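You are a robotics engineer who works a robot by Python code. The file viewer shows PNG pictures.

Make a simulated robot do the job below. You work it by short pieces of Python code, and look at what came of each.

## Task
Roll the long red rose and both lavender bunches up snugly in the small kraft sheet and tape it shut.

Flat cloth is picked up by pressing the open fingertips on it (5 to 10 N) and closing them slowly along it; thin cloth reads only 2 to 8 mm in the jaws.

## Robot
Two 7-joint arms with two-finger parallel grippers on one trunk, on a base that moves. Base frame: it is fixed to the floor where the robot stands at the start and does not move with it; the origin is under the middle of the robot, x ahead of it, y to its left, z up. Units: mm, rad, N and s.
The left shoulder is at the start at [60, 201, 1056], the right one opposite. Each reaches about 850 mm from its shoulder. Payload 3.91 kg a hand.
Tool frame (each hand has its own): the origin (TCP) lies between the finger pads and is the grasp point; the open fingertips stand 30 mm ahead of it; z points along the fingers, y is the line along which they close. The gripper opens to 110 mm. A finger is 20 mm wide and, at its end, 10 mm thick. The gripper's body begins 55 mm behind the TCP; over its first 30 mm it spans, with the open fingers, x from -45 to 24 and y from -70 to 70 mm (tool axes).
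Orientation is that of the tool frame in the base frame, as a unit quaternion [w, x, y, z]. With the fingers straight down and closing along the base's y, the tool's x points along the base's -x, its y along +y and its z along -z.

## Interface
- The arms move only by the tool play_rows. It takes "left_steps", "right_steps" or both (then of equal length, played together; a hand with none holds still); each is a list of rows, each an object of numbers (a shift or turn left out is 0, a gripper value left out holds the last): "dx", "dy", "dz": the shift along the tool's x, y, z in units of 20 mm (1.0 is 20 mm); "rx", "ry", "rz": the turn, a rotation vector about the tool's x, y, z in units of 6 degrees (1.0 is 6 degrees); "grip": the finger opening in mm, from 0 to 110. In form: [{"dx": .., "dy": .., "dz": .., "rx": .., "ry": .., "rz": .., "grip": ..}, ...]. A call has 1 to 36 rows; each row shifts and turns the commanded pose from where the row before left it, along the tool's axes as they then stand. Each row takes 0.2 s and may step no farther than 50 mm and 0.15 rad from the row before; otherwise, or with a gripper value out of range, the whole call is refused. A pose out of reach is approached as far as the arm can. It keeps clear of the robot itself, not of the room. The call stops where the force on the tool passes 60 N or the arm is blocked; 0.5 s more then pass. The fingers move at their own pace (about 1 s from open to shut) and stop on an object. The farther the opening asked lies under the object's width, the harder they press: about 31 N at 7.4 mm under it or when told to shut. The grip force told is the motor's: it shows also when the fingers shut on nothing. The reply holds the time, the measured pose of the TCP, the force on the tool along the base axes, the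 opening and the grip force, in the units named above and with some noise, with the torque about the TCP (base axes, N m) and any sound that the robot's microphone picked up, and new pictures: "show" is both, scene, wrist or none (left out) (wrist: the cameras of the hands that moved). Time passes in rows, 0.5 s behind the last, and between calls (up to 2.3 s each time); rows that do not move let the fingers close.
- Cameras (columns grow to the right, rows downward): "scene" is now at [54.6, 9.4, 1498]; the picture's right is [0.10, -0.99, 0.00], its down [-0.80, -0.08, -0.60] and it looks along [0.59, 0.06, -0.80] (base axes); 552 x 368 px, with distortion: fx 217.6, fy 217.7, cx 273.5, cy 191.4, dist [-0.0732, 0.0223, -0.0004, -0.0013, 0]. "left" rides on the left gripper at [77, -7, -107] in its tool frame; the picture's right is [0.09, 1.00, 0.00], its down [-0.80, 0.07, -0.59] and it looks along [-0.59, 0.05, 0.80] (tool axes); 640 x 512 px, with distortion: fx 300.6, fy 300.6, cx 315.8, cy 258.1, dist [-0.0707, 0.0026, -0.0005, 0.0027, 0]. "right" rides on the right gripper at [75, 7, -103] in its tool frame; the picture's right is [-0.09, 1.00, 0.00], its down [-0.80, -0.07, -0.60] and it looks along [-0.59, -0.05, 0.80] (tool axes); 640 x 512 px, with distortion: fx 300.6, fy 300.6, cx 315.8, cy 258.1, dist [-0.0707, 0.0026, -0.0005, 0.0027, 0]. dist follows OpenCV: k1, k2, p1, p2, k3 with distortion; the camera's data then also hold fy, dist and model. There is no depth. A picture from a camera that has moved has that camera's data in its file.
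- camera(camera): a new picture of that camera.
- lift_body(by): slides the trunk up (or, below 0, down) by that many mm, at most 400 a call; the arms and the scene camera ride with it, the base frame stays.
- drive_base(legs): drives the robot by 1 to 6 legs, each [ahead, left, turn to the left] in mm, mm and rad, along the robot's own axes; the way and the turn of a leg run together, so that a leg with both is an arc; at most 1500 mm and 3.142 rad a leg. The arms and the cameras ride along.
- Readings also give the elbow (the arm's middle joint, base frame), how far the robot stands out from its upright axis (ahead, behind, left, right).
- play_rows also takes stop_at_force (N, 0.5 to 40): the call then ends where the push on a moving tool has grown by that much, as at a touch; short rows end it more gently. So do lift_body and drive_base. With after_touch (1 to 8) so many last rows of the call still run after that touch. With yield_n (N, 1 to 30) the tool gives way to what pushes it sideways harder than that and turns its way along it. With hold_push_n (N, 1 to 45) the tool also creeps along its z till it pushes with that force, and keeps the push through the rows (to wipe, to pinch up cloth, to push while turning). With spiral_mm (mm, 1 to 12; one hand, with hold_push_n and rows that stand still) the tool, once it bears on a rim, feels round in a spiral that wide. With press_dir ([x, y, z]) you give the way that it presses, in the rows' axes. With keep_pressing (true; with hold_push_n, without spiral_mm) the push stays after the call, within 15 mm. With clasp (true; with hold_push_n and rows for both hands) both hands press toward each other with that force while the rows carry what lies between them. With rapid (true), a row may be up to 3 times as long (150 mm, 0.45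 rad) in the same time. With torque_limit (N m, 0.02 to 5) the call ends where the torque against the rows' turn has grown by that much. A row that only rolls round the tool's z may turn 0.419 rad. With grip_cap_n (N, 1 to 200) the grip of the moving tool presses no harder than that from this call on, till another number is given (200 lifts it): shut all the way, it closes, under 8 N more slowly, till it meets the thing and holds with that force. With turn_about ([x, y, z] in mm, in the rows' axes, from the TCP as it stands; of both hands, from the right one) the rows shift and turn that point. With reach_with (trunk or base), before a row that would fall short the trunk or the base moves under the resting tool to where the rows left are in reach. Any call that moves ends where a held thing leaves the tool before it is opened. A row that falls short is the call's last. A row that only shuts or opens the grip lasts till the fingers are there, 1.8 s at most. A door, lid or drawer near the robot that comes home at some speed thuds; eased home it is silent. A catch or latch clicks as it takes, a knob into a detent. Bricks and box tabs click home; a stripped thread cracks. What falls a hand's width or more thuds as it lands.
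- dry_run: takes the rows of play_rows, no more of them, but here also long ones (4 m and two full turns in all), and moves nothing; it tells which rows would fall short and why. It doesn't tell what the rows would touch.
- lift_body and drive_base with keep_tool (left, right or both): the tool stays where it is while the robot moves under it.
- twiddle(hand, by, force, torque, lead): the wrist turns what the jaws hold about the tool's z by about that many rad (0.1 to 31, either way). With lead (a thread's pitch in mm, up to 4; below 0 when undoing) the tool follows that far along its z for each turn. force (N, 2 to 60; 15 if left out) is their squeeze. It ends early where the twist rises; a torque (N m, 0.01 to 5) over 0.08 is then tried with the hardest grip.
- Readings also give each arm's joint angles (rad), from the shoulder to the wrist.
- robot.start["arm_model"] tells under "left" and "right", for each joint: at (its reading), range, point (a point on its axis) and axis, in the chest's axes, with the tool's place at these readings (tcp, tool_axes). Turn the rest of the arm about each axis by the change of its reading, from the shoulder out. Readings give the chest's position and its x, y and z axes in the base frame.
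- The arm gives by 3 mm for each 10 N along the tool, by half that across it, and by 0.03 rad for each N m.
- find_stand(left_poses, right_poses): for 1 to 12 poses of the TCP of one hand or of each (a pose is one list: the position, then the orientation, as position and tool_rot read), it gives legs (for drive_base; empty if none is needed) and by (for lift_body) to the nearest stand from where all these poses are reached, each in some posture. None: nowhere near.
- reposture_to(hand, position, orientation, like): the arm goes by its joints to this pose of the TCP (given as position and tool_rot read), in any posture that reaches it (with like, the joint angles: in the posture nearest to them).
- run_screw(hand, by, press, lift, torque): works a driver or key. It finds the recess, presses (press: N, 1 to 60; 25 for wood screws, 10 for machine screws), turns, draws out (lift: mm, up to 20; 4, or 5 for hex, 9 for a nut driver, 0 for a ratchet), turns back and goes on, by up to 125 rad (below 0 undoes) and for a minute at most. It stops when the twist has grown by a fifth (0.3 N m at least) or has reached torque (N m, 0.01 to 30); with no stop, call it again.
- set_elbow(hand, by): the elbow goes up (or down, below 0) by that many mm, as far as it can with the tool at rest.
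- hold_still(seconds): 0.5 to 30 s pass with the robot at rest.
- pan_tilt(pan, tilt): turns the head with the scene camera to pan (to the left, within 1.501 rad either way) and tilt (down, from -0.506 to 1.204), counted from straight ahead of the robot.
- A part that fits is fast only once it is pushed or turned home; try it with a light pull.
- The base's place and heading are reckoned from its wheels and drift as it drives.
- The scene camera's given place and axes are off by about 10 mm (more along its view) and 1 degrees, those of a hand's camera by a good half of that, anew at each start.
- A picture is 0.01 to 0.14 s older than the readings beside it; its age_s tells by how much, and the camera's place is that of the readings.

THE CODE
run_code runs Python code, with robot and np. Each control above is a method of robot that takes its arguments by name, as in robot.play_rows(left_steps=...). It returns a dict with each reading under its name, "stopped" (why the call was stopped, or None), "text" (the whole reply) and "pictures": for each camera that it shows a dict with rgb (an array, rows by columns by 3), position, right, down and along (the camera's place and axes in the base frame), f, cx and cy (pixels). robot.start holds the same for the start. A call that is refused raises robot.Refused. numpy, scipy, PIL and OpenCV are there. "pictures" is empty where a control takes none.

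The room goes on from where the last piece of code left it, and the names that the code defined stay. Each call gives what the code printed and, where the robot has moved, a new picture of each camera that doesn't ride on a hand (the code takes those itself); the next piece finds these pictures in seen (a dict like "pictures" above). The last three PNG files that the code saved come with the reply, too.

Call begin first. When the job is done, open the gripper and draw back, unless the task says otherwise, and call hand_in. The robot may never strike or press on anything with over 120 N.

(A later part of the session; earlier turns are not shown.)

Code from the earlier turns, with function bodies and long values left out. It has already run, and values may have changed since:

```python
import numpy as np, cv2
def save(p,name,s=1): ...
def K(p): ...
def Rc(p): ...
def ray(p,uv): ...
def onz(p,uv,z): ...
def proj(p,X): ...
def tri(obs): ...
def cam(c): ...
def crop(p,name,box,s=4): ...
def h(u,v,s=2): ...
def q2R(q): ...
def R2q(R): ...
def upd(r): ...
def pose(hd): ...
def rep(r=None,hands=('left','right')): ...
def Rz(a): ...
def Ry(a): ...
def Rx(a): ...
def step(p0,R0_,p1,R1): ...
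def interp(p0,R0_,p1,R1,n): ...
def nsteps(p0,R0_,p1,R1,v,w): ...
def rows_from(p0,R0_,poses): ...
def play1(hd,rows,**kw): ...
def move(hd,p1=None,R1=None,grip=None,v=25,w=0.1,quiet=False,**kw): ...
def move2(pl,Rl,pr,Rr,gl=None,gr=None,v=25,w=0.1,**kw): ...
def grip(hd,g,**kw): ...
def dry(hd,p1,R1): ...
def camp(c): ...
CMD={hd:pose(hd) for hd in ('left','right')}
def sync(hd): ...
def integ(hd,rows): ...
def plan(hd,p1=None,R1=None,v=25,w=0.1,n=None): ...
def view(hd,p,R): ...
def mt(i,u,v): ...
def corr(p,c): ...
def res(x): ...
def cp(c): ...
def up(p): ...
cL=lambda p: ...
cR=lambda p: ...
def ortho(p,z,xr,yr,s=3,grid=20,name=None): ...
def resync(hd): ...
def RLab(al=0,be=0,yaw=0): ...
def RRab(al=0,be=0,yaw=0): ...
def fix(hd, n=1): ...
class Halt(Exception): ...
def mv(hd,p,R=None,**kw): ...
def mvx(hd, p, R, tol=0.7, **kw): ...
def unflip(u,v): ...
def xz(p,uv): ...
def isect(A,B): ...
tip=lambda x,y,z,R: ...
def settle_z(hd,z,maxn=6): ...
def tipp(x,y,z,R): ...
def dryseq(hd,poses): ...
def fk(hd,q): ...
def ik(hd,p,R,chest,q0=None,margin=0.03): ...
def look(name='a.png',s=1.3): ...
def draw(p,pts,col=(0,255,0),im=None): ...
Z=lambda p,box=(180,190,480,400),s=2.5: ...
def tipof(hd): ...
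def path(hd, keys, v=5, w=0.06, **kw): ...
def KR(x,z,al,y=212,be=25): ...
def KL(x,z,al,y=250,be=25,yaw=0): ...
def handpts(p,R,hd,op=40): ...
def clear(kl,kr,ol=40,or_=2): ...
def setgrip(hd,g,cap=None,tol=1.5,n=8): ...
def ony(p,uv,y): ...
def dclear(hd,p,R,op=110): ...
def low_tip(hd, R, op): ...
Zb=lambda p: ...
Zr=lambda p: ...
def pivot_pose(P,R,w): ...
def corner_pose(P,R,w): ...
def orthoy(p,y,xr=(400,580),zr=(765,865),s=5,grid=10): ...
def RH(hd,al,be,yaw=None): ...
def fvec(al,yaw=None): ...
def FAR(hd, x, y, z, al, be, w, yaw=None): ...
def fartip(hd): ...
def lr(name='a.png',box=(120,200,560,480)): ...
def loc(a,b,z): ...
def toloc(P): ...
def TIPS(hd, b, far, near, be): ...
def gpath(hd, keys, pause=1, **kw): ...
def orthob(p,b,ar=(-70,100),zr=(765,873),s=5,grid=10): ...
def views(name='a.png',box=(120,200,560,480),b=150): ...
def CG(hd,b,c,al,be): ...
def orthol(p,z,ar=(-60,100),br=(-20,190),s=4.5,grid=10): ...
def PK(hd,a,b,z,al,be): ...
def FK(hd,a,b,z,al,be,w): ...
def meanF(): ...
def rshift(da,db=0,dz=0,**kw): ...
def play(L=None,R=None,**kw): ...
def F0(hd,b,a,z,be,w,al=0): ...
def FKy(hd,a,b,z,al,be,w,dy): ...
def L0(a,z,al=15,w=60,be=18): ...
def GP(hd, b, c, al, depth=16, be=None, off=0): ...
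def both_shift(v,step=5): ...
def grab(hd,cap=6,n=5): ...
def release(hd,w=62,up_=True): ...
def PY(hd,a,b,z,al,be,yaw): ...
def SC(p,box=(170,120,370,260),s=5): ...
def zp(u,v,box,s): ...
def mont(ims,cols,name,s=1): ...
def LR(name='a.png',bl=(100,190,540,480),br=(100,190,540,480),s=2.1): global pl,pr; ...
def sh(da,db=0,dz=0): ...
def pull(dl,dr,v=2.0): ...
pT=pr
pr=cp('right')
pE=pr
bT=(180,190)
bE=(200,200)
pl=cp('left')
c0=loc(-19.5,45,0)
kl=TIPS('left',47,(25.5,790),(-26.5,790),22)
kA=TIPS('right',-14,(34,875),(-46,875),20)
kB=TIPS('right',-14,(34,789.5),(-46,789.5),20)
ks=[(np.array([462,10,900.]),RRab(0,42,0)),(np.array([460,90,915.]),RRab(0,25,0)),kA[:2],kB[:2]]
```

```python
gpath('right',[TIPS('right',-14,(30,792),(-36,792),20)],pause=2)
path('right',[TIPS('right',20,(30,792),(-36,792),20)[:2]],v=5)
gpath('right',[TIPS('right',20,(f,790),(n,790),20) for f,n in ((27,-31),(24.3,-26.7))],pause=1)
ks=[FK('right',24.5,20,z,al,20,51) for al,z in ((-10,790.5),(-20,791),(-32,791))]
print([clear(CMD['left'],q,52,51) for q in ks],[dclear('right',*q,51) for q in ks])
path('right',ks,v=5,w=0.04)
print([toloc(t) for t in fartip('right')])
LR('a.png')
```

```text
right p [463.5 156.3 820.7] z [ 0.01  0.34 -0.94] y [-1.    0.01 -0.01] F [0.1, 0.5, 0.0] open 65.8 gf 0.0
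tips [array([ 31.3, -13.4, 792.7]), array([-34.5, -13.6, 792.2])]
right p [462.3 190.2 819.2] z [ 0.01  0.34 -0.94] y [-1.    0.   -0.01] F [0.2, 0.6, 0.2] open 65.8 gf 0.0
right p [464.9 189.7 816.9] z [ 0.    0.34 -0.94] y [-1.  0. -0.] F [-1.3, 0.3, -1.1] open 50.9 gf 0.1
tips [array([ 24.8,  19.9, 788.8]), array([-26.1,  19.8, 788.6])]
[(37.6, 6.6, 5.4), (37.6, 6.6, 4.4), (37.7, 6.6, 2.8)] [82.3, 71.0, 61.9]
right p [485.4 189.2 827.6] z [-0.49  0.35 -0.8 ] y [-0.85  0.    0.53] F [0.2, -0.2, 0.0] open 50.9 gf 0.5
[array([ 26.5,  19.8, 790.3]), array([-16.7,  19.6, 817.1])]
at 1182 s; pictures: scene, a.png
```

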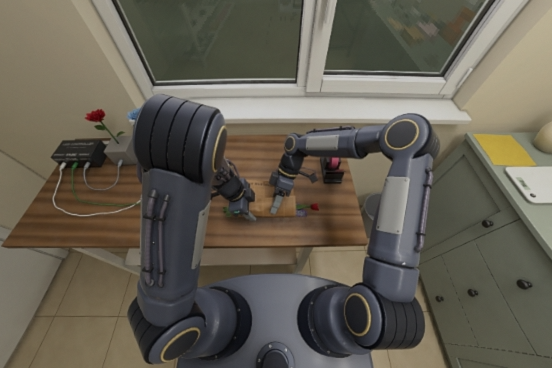

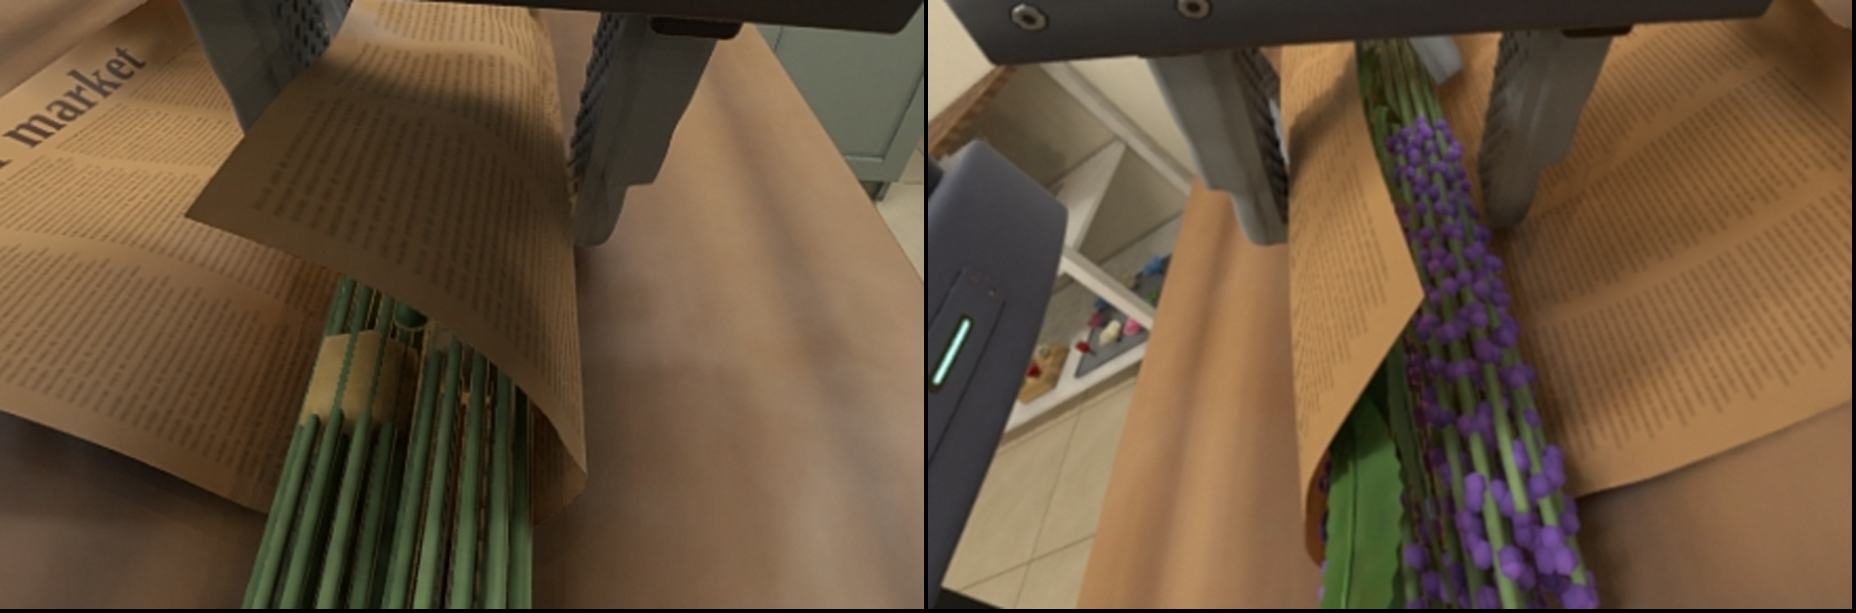

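```python
pl0=pl
gpath('left',[TIPS('left',84,(34,792),(-36,792),20)],pause=2)
pl1=cp('left')
path('left',[TIPS('left',86,(36,860),(-34,860),20)[:2]],v=10)
LR('a.png')
mont([Z(pl1,(100,190,540,480),2.1)],1,'b.png')
print(dryseq('left',[FK('left',-3,86,850,15,18,60),FK('left',14,86,820,15,18,60),TIPS('left',86,(16,808.5),(-26.5,793),18)[:2]]))
```

```text
left p [463.9 275.8 821.2] z [ 0.   -0.34 -0.94] y [ 1. -0.  0.] F [0.6, 0.1, 0.4] open 70.3 gf 0.1
tips [array([ 32.9,  86. , 793. ]), array([-37.4,  85.5, 792.9])]
left p [467.2 276.7 890. ] z [ 0.   -0.34 -0.94] y [ 1. -0.  0.] F [0.0, -1.1, -0.6] open 70.3 gf 0.1
every row is in reach
None
at 1185 s; pictures: scene, a.png, b.png
```

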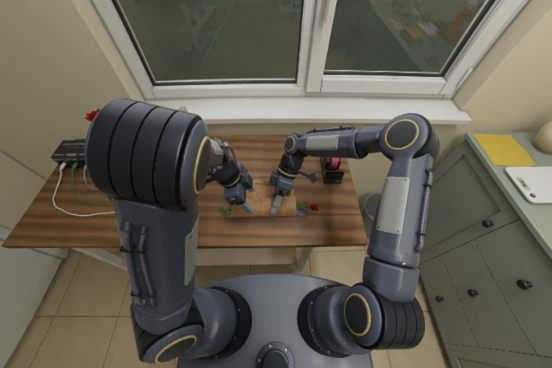

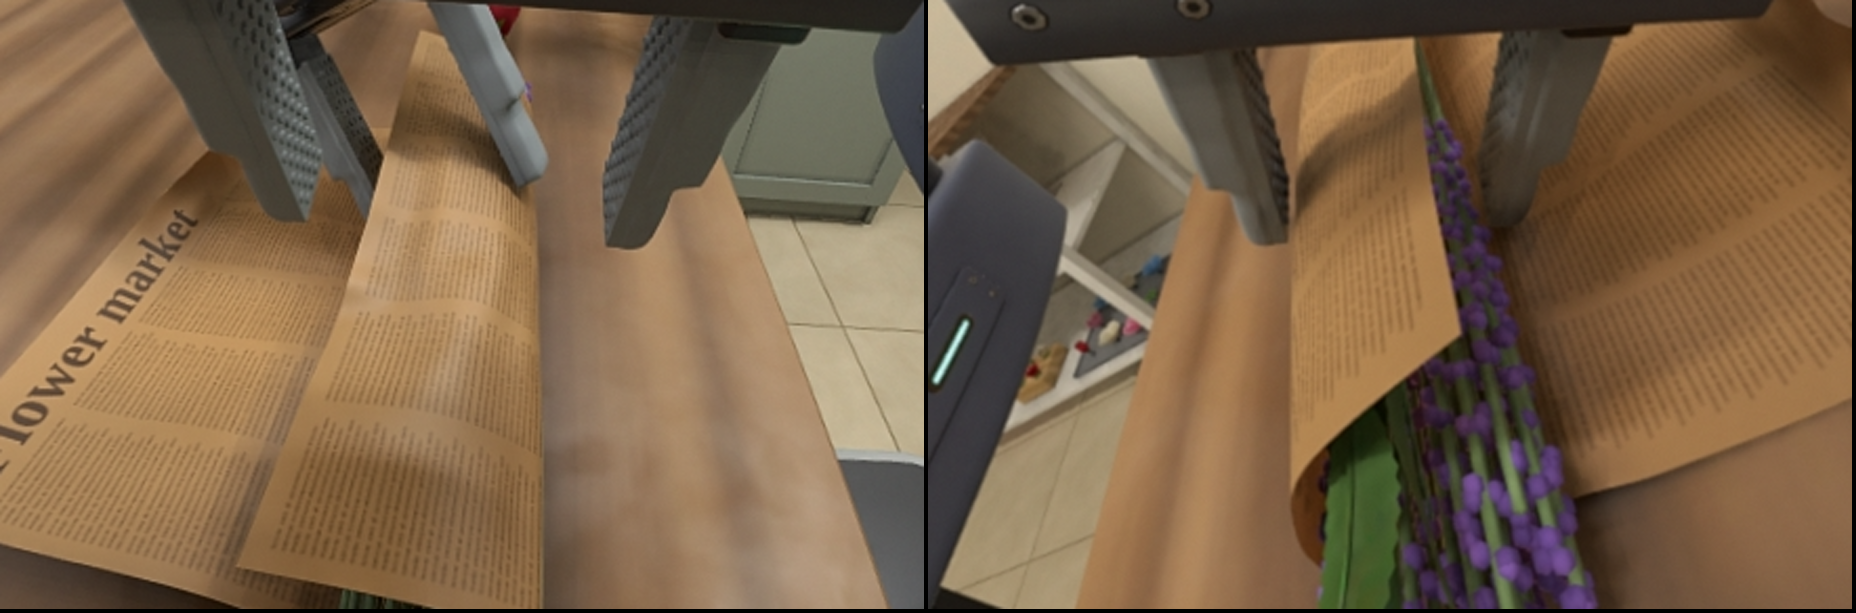

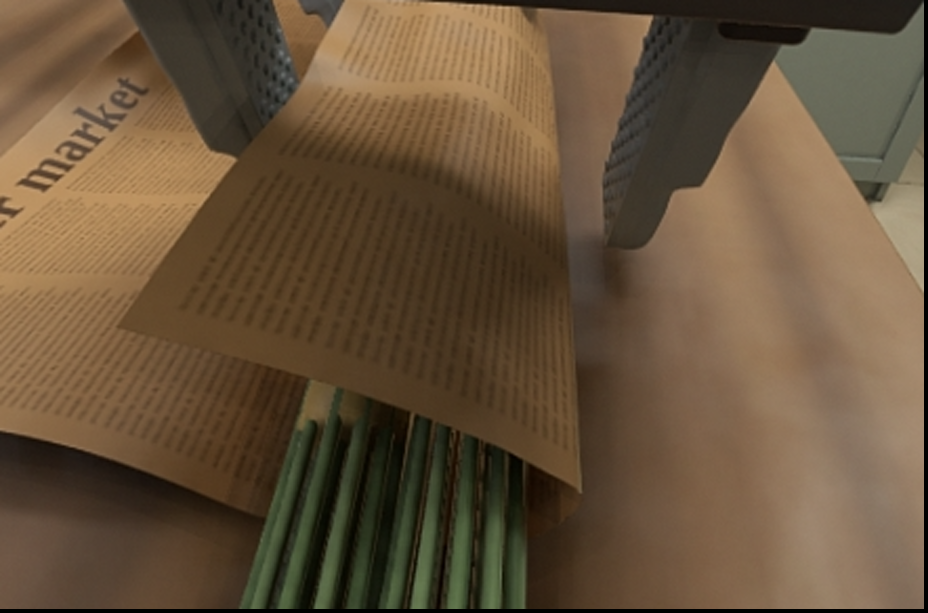

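```python
B0=(100,190)
X,e=tri([(pl1,zp(120,326,B0,2.1)),(pl,zp(240,567,B0,2.1))]); print('left corner',toloc(X),e)
X,e=tri([(pr,zp(1459-928,335,B0,2.1)),(pl,zp(421,32,B0,2.1))]); print('right corner',toloc(X),e)
mont([orthob(pl1,160,ar=(-60,60),zr=(770,860),s=6),orthob(pr,-58,ar=(-60,60),zr=(770,860),s=6)],2,'a.png')
```

```text
left corner [ 30.3 162.1 833.5] [0.7, 0.7]
right corner [ 31.1 -58.2 837.7] [0.5, 0.5]
at 1185 s; pictures: a.png
```

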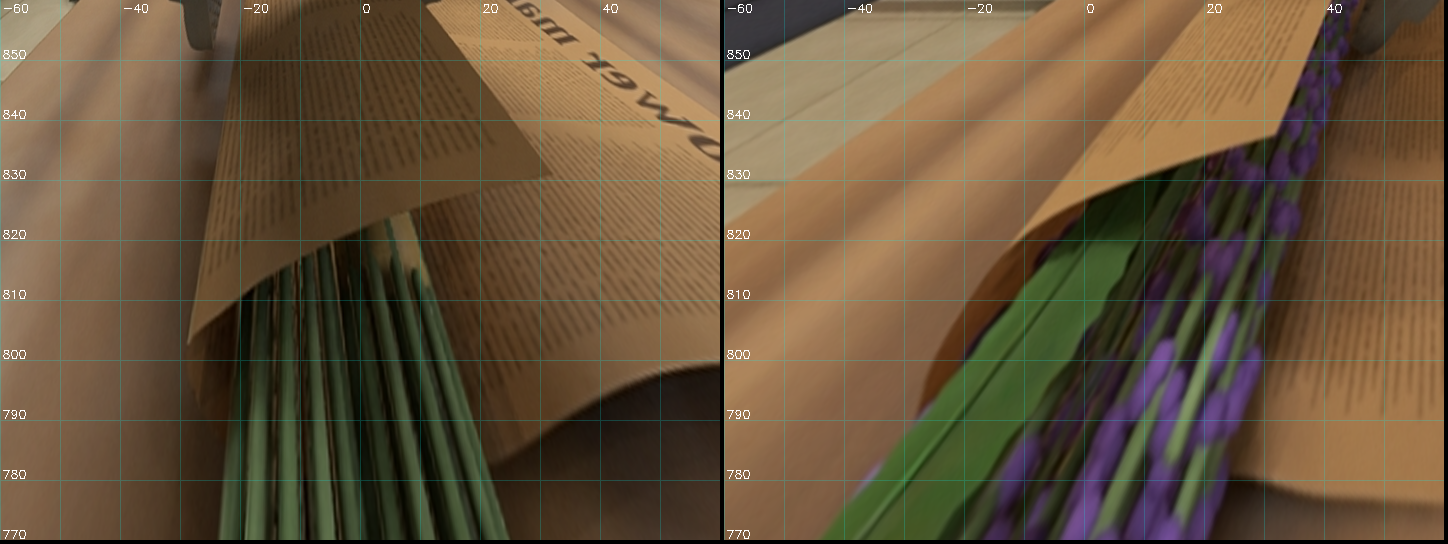

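```python
bL=86
play1('left',[{'grip':60.0},{}],grip_cap_n=8)
ks=[FK('left',a,bL,z,15,18,60) for a,z in ((10,852),(10.5,840))]
print([clear(q,CMD['right'],60,51) for q in ks])
path('left',ks,v=8,w=0.06)
path('left',[FK('left',a,bL,z,15,18,60) for a,z in ((11.5,833),(13.5,826),(14.5,820))],v=2.5,stop_at_force=5)
print([toloc(t) for t in fartip('left')],meanF())
LR('a.png')
```

```text
[(42.9, 50.9, 2.8), (37.9, 38.9, 2.8)]
left p [437.8 273.5 861.5] z [ 0.25 -0.31 -0.92] y [ 0.97 -0.01  0.26] F [0.9, -0.5, -0.3] open 61.0 gf 0.1
left p [443.1 276.2 842.1] z [ 0.25 -0.3  -0.92] y [ 0.97 -0.01  0.26] F [-0.1, 0.3, -0.1] open 61.0 gf 0.0
[array([ 13.7,  87. , 822.5]), array([-45.2,  86.9, 806.5])] ([array([-0.3,  0.5, -0.3]), array([-0.39, -0.9 , -0.3 ])], 0.1, 50.9)
at 1192 s; pictures: scene, a.png
```

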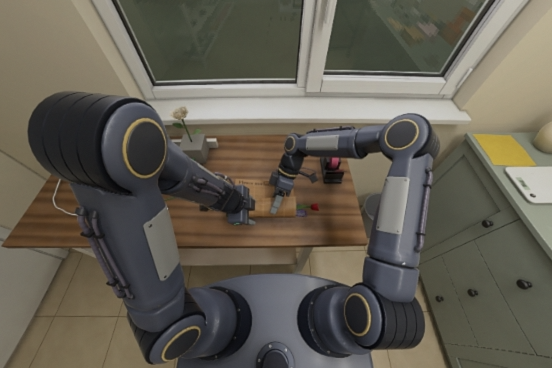

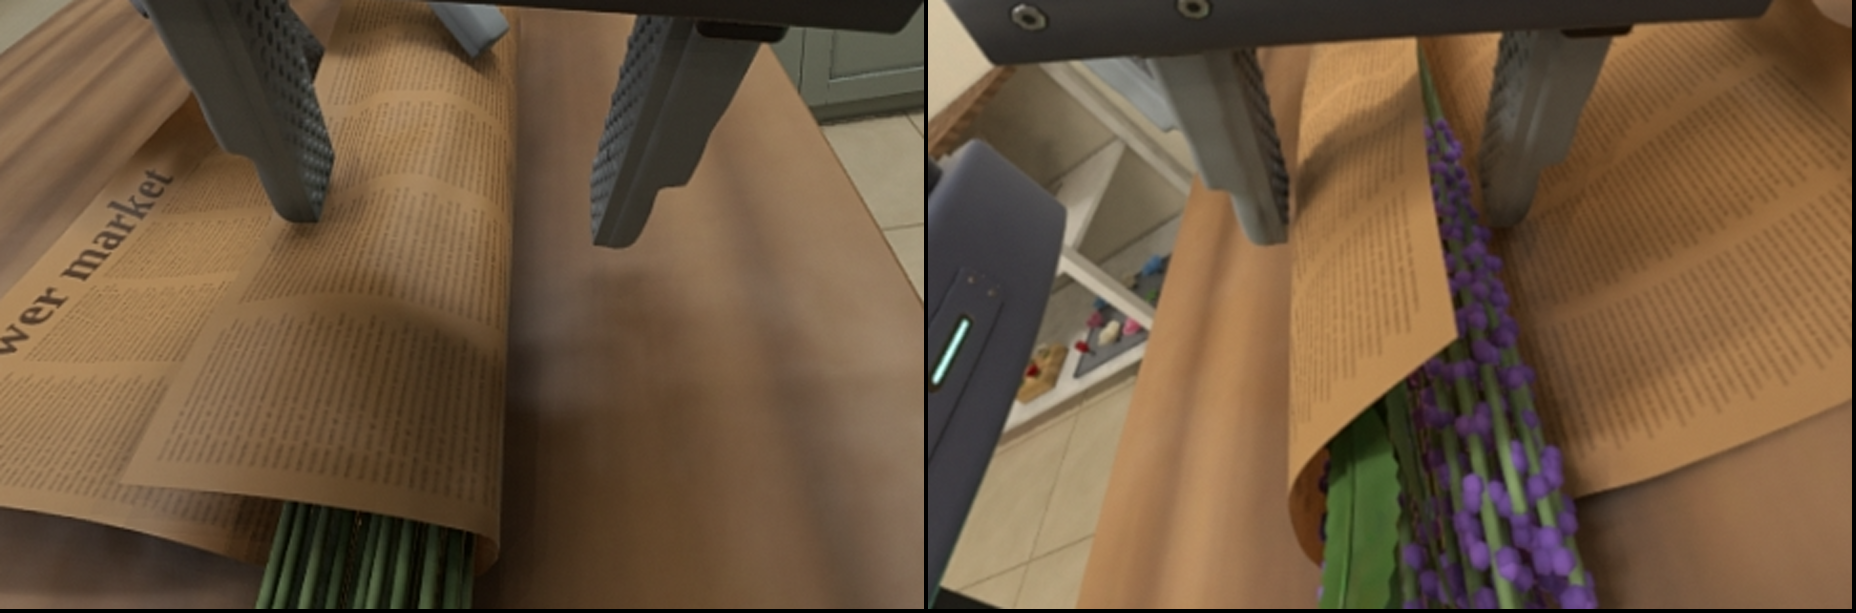

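```python
ks=[TIPS('left',bL,f,n,18) for f,n in (((14.5,816),(-37,802)),((14.5,812),(-31,797)),((16,808.5),(-26.5,793)))]
print([round(k[2],1) for k in ks])
gpath('left',ks[:2],pause=2,grip_cap_n=6)
LR('a.png'); print(meanF())
```

```text
[np.float64(53.4), np.float64(47.9), np.float64(45.2)]
left p [448.8 274.9 833.6] z [ 0.3 -0.3 -0.9] y [ 0.95 -0.    0.32] F [0.7, -0.4, 0.3] open 49.4 gf 0.1
tips [array([ 15.1,  85.8, 814.3]), array([-31.8,  85.6, 798.6])]
([array([0.1, 0.1, 0.2]), array([0.4, 0.4, 0.8])], 0.0, 50.9)
at 1195 s; pictures: scene, a.png
```

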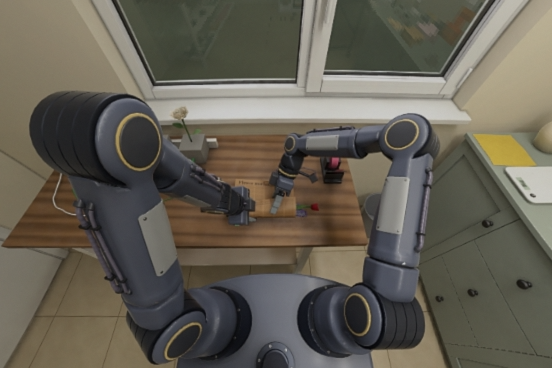

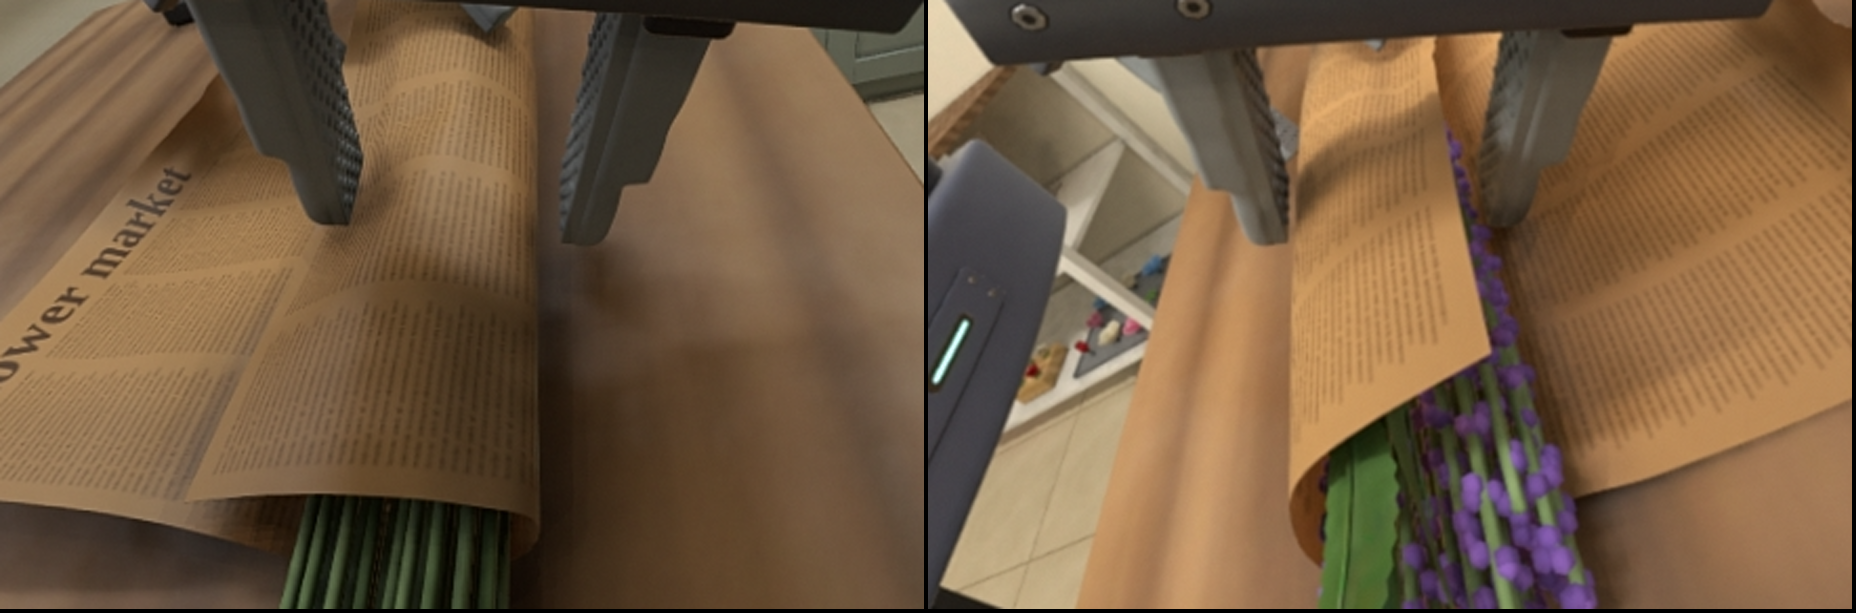

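```python
gpath('left',[TIPS('left',bL,(15.5,807),(-26.7,791.5),18)],pause=3)
LR('a.png'); print(meanF())
mont([orthob(pl,162,ar=(-60,60),zr=(770,860),s=6),orthob(pr,-58,ar=(-60,60),zr=(770,860),s=6)],2,'b.png')
```

```text
left p [450.  275.9 826.9] z [ 0.33 -0.3  -0.89] y [ 0.94 -0.    0.35] F [0.4, 0.8, -0.2] open 47.2 gf 0.0
tips [array([ 15.7,  86.8, 808.2]), array([-28.6,  86.7, 791.9])]
([array([ 0. , -0.5,  0.3]), array([0.49, 0.8 , 0.  ])], 0.0, 50.9)
at 1197 s; pictures: scene, a.png, b.png
```

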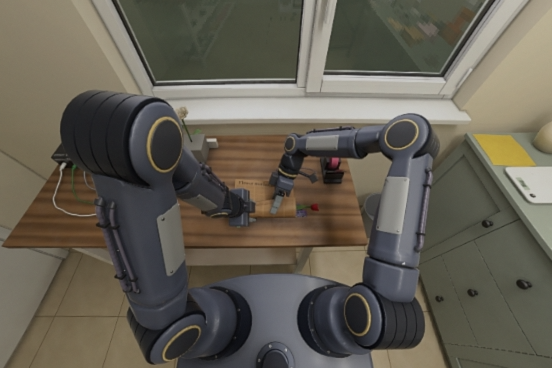

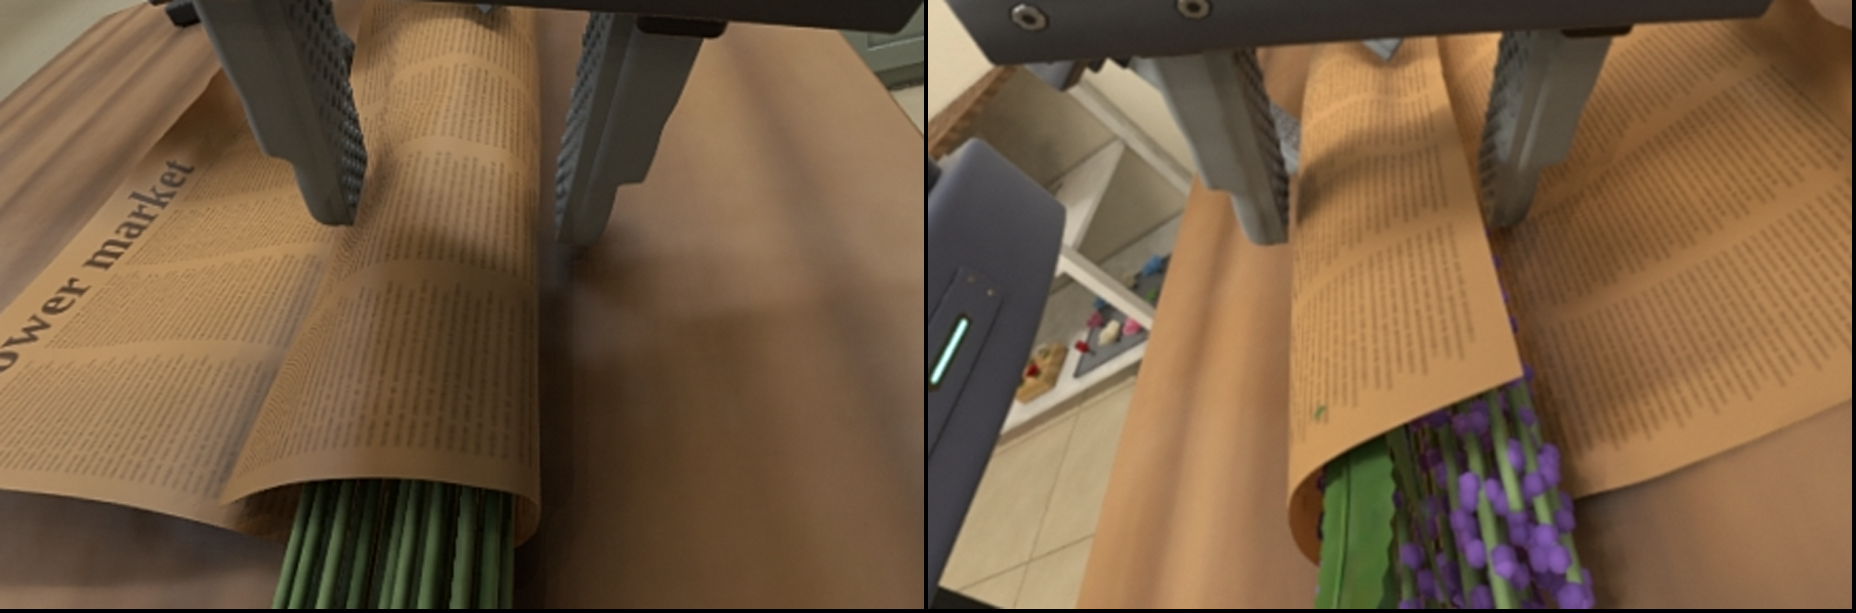

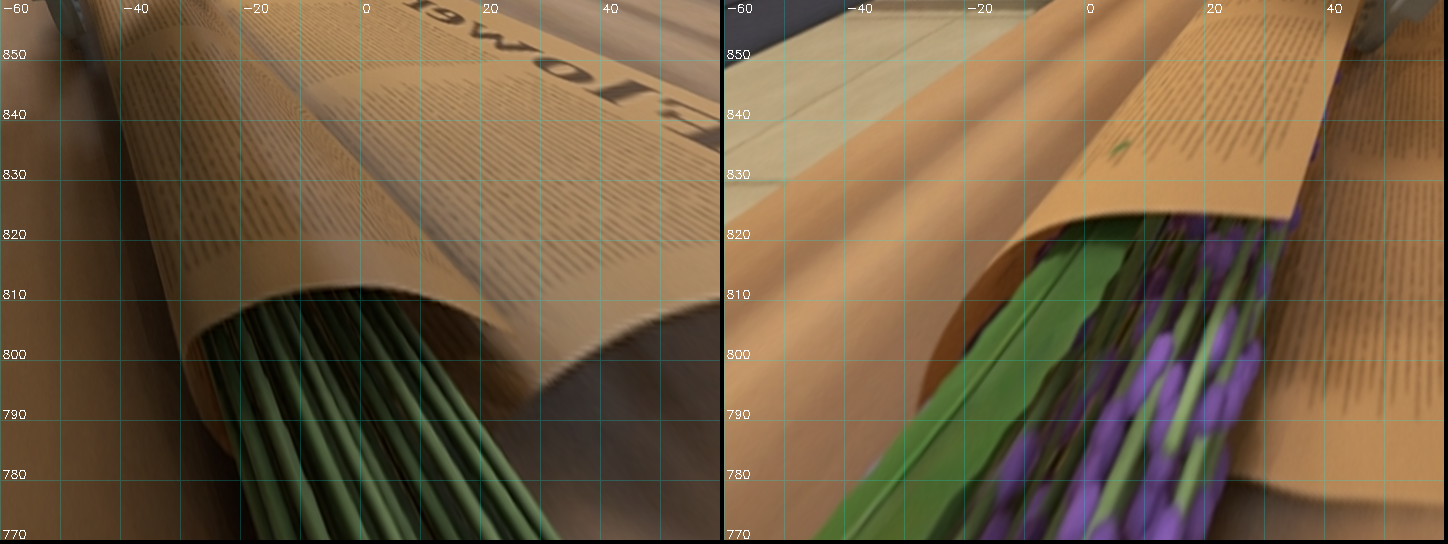

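```python
bR=20
gpath('right',[(*FK('right',29,bR,793,-32,20,60),60)],pause=2,grip_cap_n=8)
p,R=CMD['right']
ks=[(p-50*R[:,2],R),FK('right',45,bR,852,-10,19,60),FK('right',14,bR,850,15,18,60),FK('right',13,bR,834,15,18,60)]
print([clear(CMD['left'],q,47,60) for q in ks],[dclear('right',*q,60) for q in ks])
path('right',ks,v=10,w=0.07)
print([toloc(t) for t in fartip('right')])
LR('a.png')
mont([orthob(pl,162,ar=(-60,60),zr=(770,860),s=6),orthob(pr,-58,ar=(-60,60),zr=(770,860),s=6)],2,'b.png')
```

```text
right p [486.  189.6 832.6] z [-0.49  0.35 -0.8 ] y [-0.85  0.    0.53] F [1.0, -0.3, -0.3] open 60.0 gf 0.1
tips [array([ 31.1,  20.2, 792.9]), array([-20. ,  20. , 824.4])]
[(63.0, 4.8, 44.6), (43.6, 4.8, 67.1), (42.7, 4.8, 48.9), (38.5, 4.8, 32.9)] [54.1, 93.6, 138.9, 138.1]
right p [443.7 190.8 852.2] z [ 0.25  0.3  -0.92] y [-0.96  0.   -0.26] F [0.0, 0.3, 0.3] open 60.0 gf 0.0
[array([ 14.5,  19.9, 832.5]), array([-43.4,  19.7, 816.7])]
at 1203 s; pictures: scene, a.png, b.png
```

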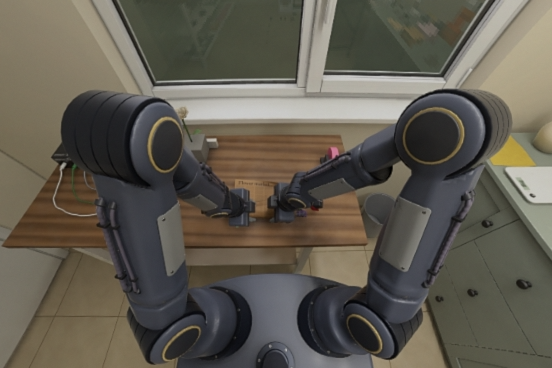

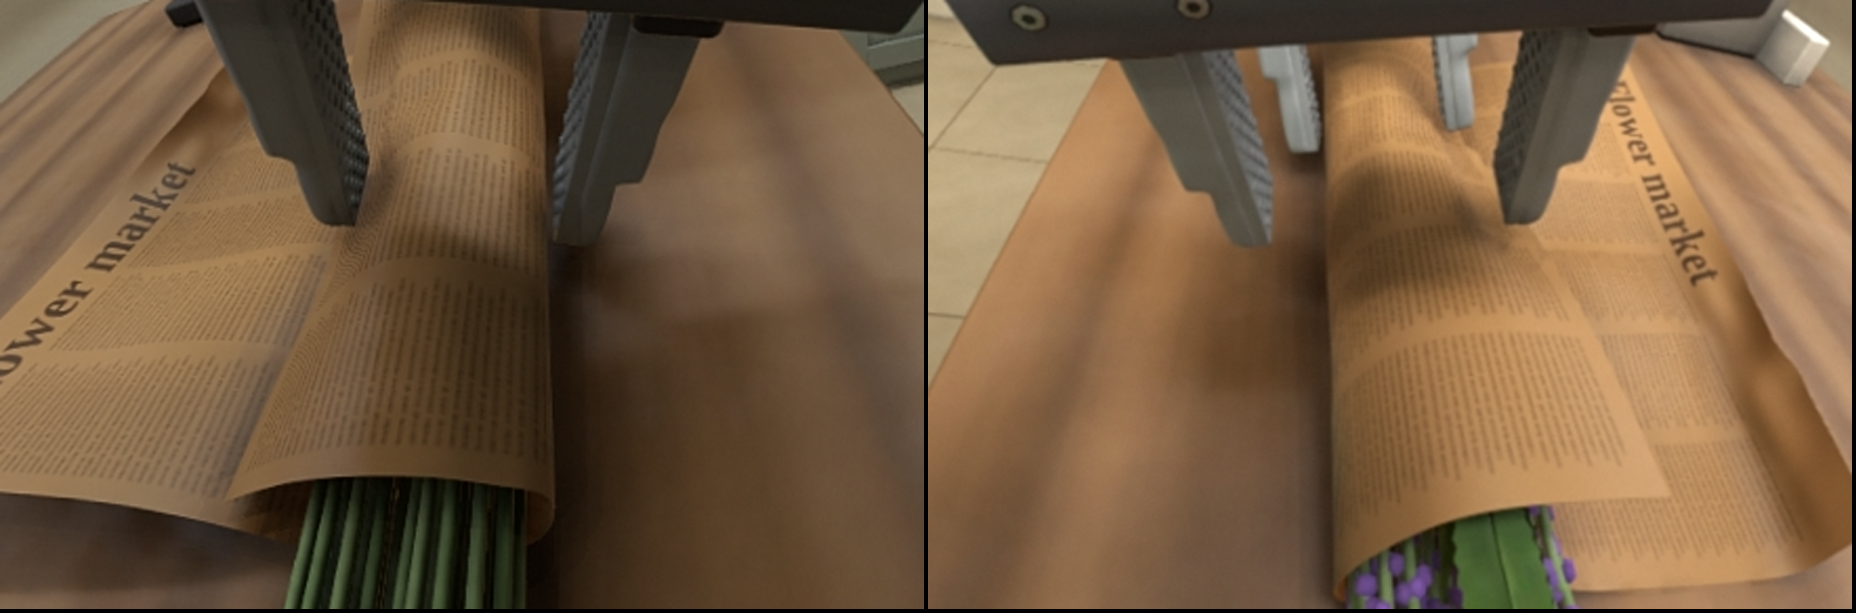

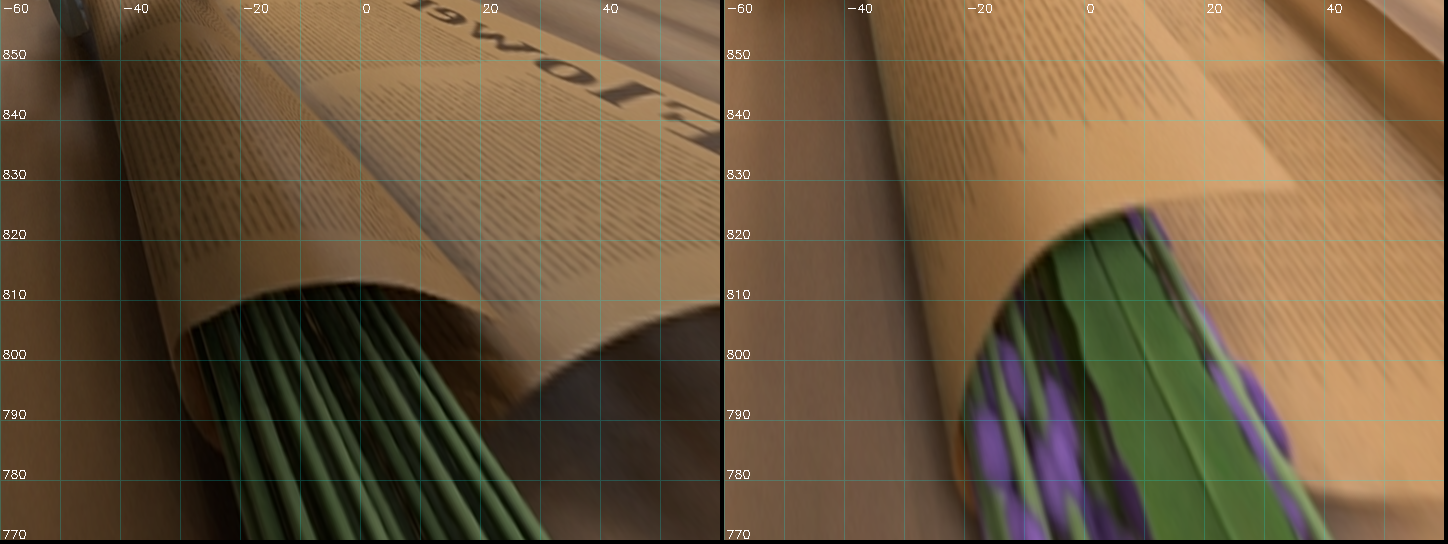

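```python
path('right',[FK('right',a,bR,z,15,18,60) for a,z in ((15.5,826),(16.5,821))],v=2.5,stop_at_force=5)
ks=[TIPS('right',bR,f,n,18) for f,n in (((16.5,817),(-34,803)),((16.5,813),(-28.5,798)))]
gpath('right',ks,pause=3,grip_cap_n=8)
LR('a.png',br=(100,190,540,511)); print(meanF())
```

```text
right p [446.8 191.7 839. ] z [ 0.25  0.3  -0.92] y [-0.96  0.   -0.26] F [-0.6, 0.0, -0.6] open 60.0 gf 0.0
right p [451.5 191.6 832.4] z [ 0.3   0.31 -0.9 ] y [-0.95  0.01 -0.31] F [-0.2, 1.0, 0.1] open 47.7 gf 0.1
tips [array([ 17.5,  20.9, 812.8]), array([-27.8,  20.7, 797.8])]
([array([ 0.7 ,  0.11, -0.2 ]), array([-0.4, -0.5, -0.1])], 0.1, 47.7)
at 1208 s; pictures: scene, a.png
```

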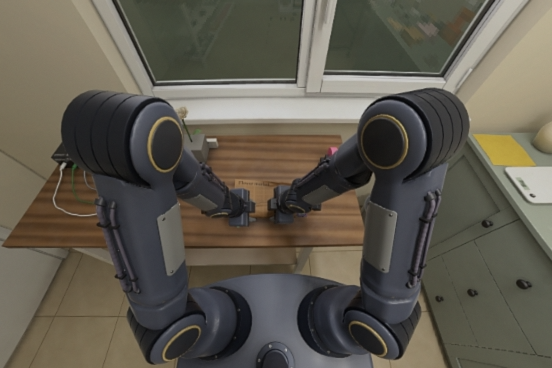

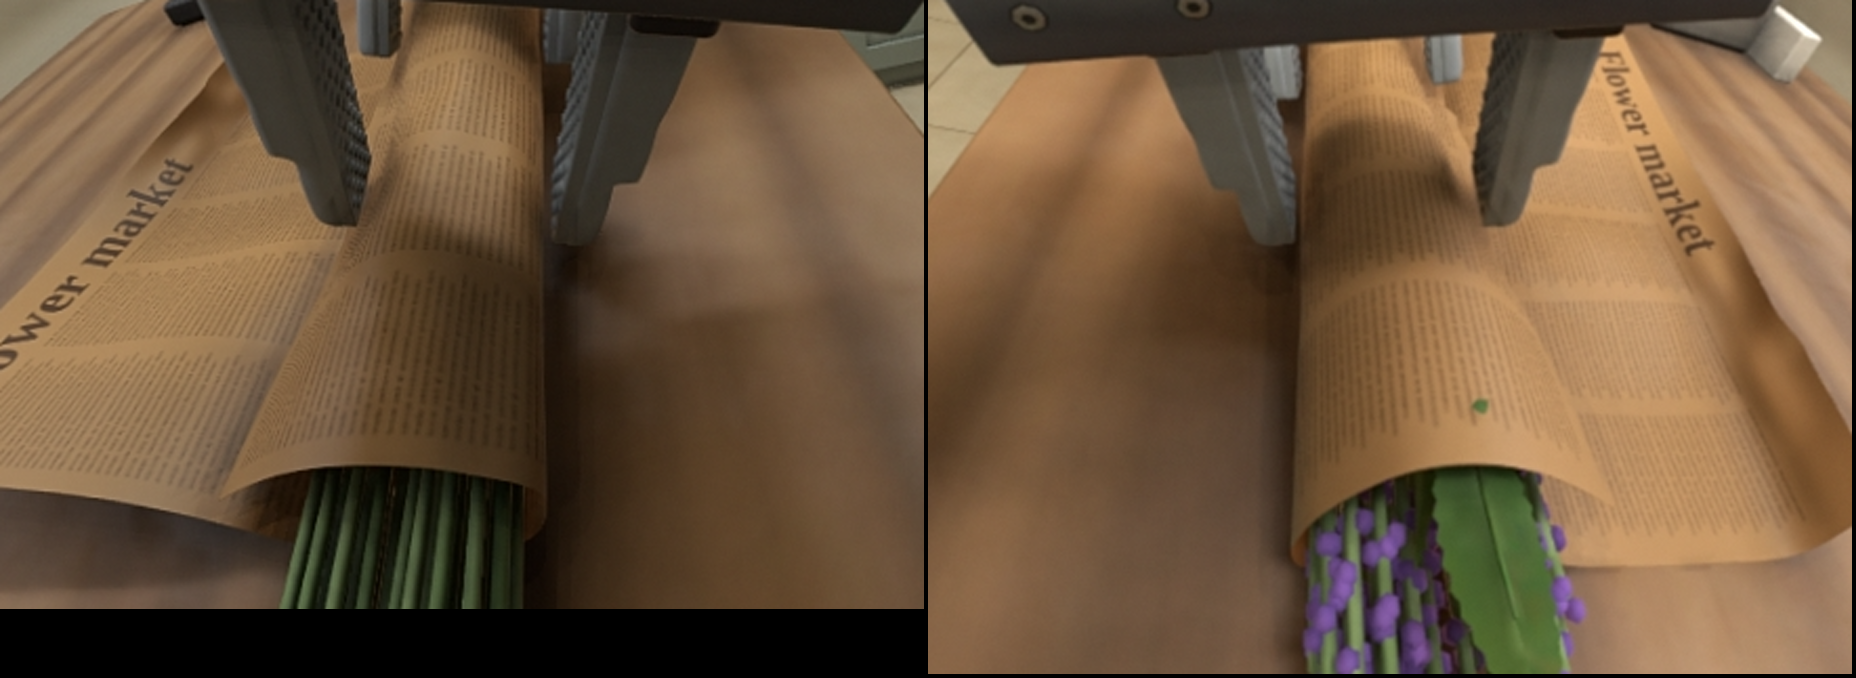

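```python
gpath('right',[TIPS('right',bR,(15.5,808.5),(-26,793),18)],pause=4)
LR('a.png',br=(100,190,540,511)); print(meanF())
mont([orthob(pl,162,ar=(-60,60),zr=(770,860),s=6),orthob(pr,-56,ar=(-60,60),zr=(770,860),s=6)],2,'b.png')
rep()
```

```text
right p [450.6 192.5 827.2] z [ 0.34  0.31 -0.89] y [-0.94  0.   -0.35] F [0.5, 0.0, 0.1] open 44.1 gf 0.0
tips [array([ 15.6,  21.7, 808.2]), array([-25.7,  21.6, 792.7])]
([array([-0.7 , -0.01,  0.4 ]), array([ 0.4, -0.2, -0.2])], 0.1, 44.1)
left p [449.9 276.2 826.5] z [ 0.33 -0.3  -0.9 ] y [ 0.94 -0.    0.34] F [-0.7, 0.0, 0.4] open 45.4 gf 0.1
right p [450.6 192.6 827.3] z [ 0.33  0.31 -0.89] y [-0.94  0.01 -0.35] F [0.4, -0.2, -0.2] open 44.1 gf 0.2
at 1211 s; pictures: scene, a.png, b.png
```

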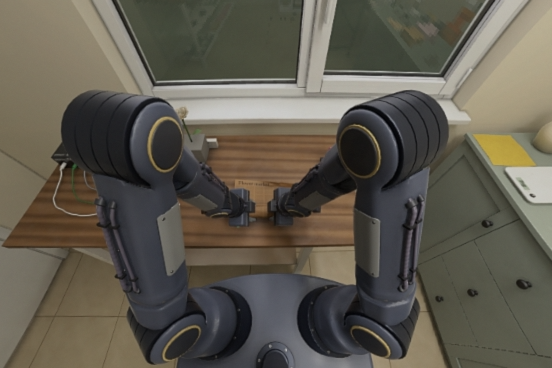

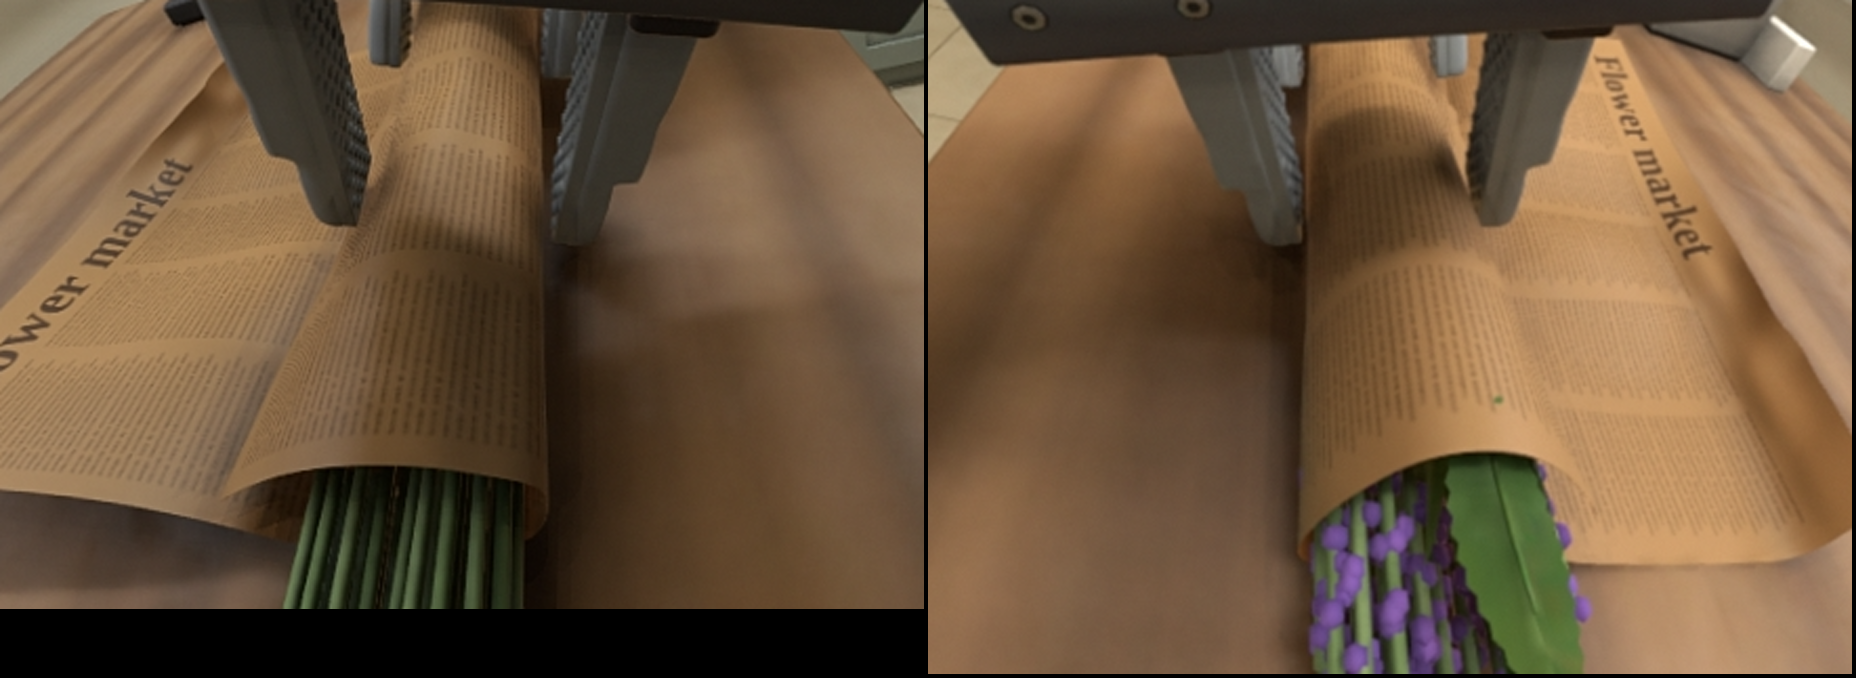

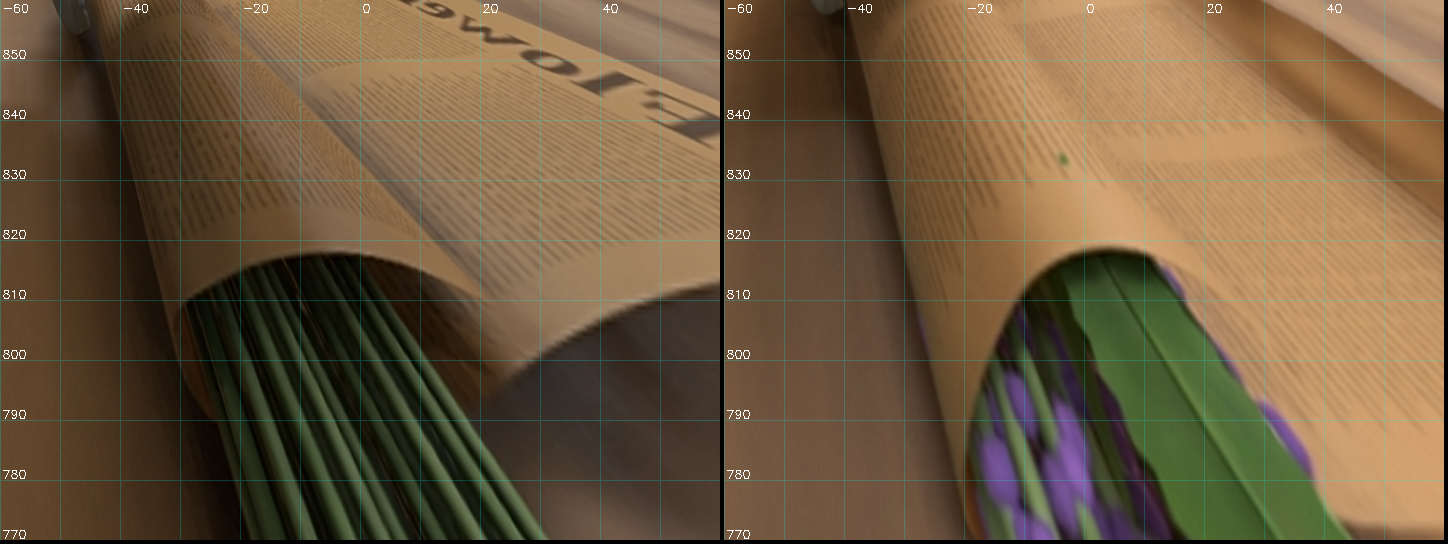

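```python
gpath('left',[TIPS('left',bL,(19,812),(-32,794),18),TIPS('left',bL,(20,822),(-40,802),18)],pause=2,grip_cap_n=200)
path('left',[TIPS('left',bL,(18,842),(-42,822),18)[:2]],v=5)
pl1=cp('left')
path('left',[TIPS('left',bL+25,(25,850),(-37,838),28)[:2]],v=8)
LR('a.png',br=(100,190,540,511),bl=(100,190,540,511))
mont([Z(pl1,(100,190,540,511),2.1)],1,'b.png')
```

```text
left p [445.1 276.  842.3] z [ 0.31 -0.3  -0.9 ] y [ 0.95 -0.01  0.32] F [-0.6, -0.1, 0.5] open 63.5 gf 0.1
tips [array([ 18.1,  87. , 825.5]), array([-42. ,  86.7, 804.9])]
left p [444.9 274.9 860.7] z [ 0.3 -0.3 -0.9] y [ 0.95 -0.01  0.32] F [0.0, 0.2, 0.2] open 63.5 gf 0.0
left p [454.4 305.2 871.8] z [ 0.17 -0.47 -0.87] y [ 0.98 -0.01  0.19] F [-0.3, 0.6, 0.2] open 63.5 gf 0.1
at 1216 s; pictures: scene, a.png, b.png
```

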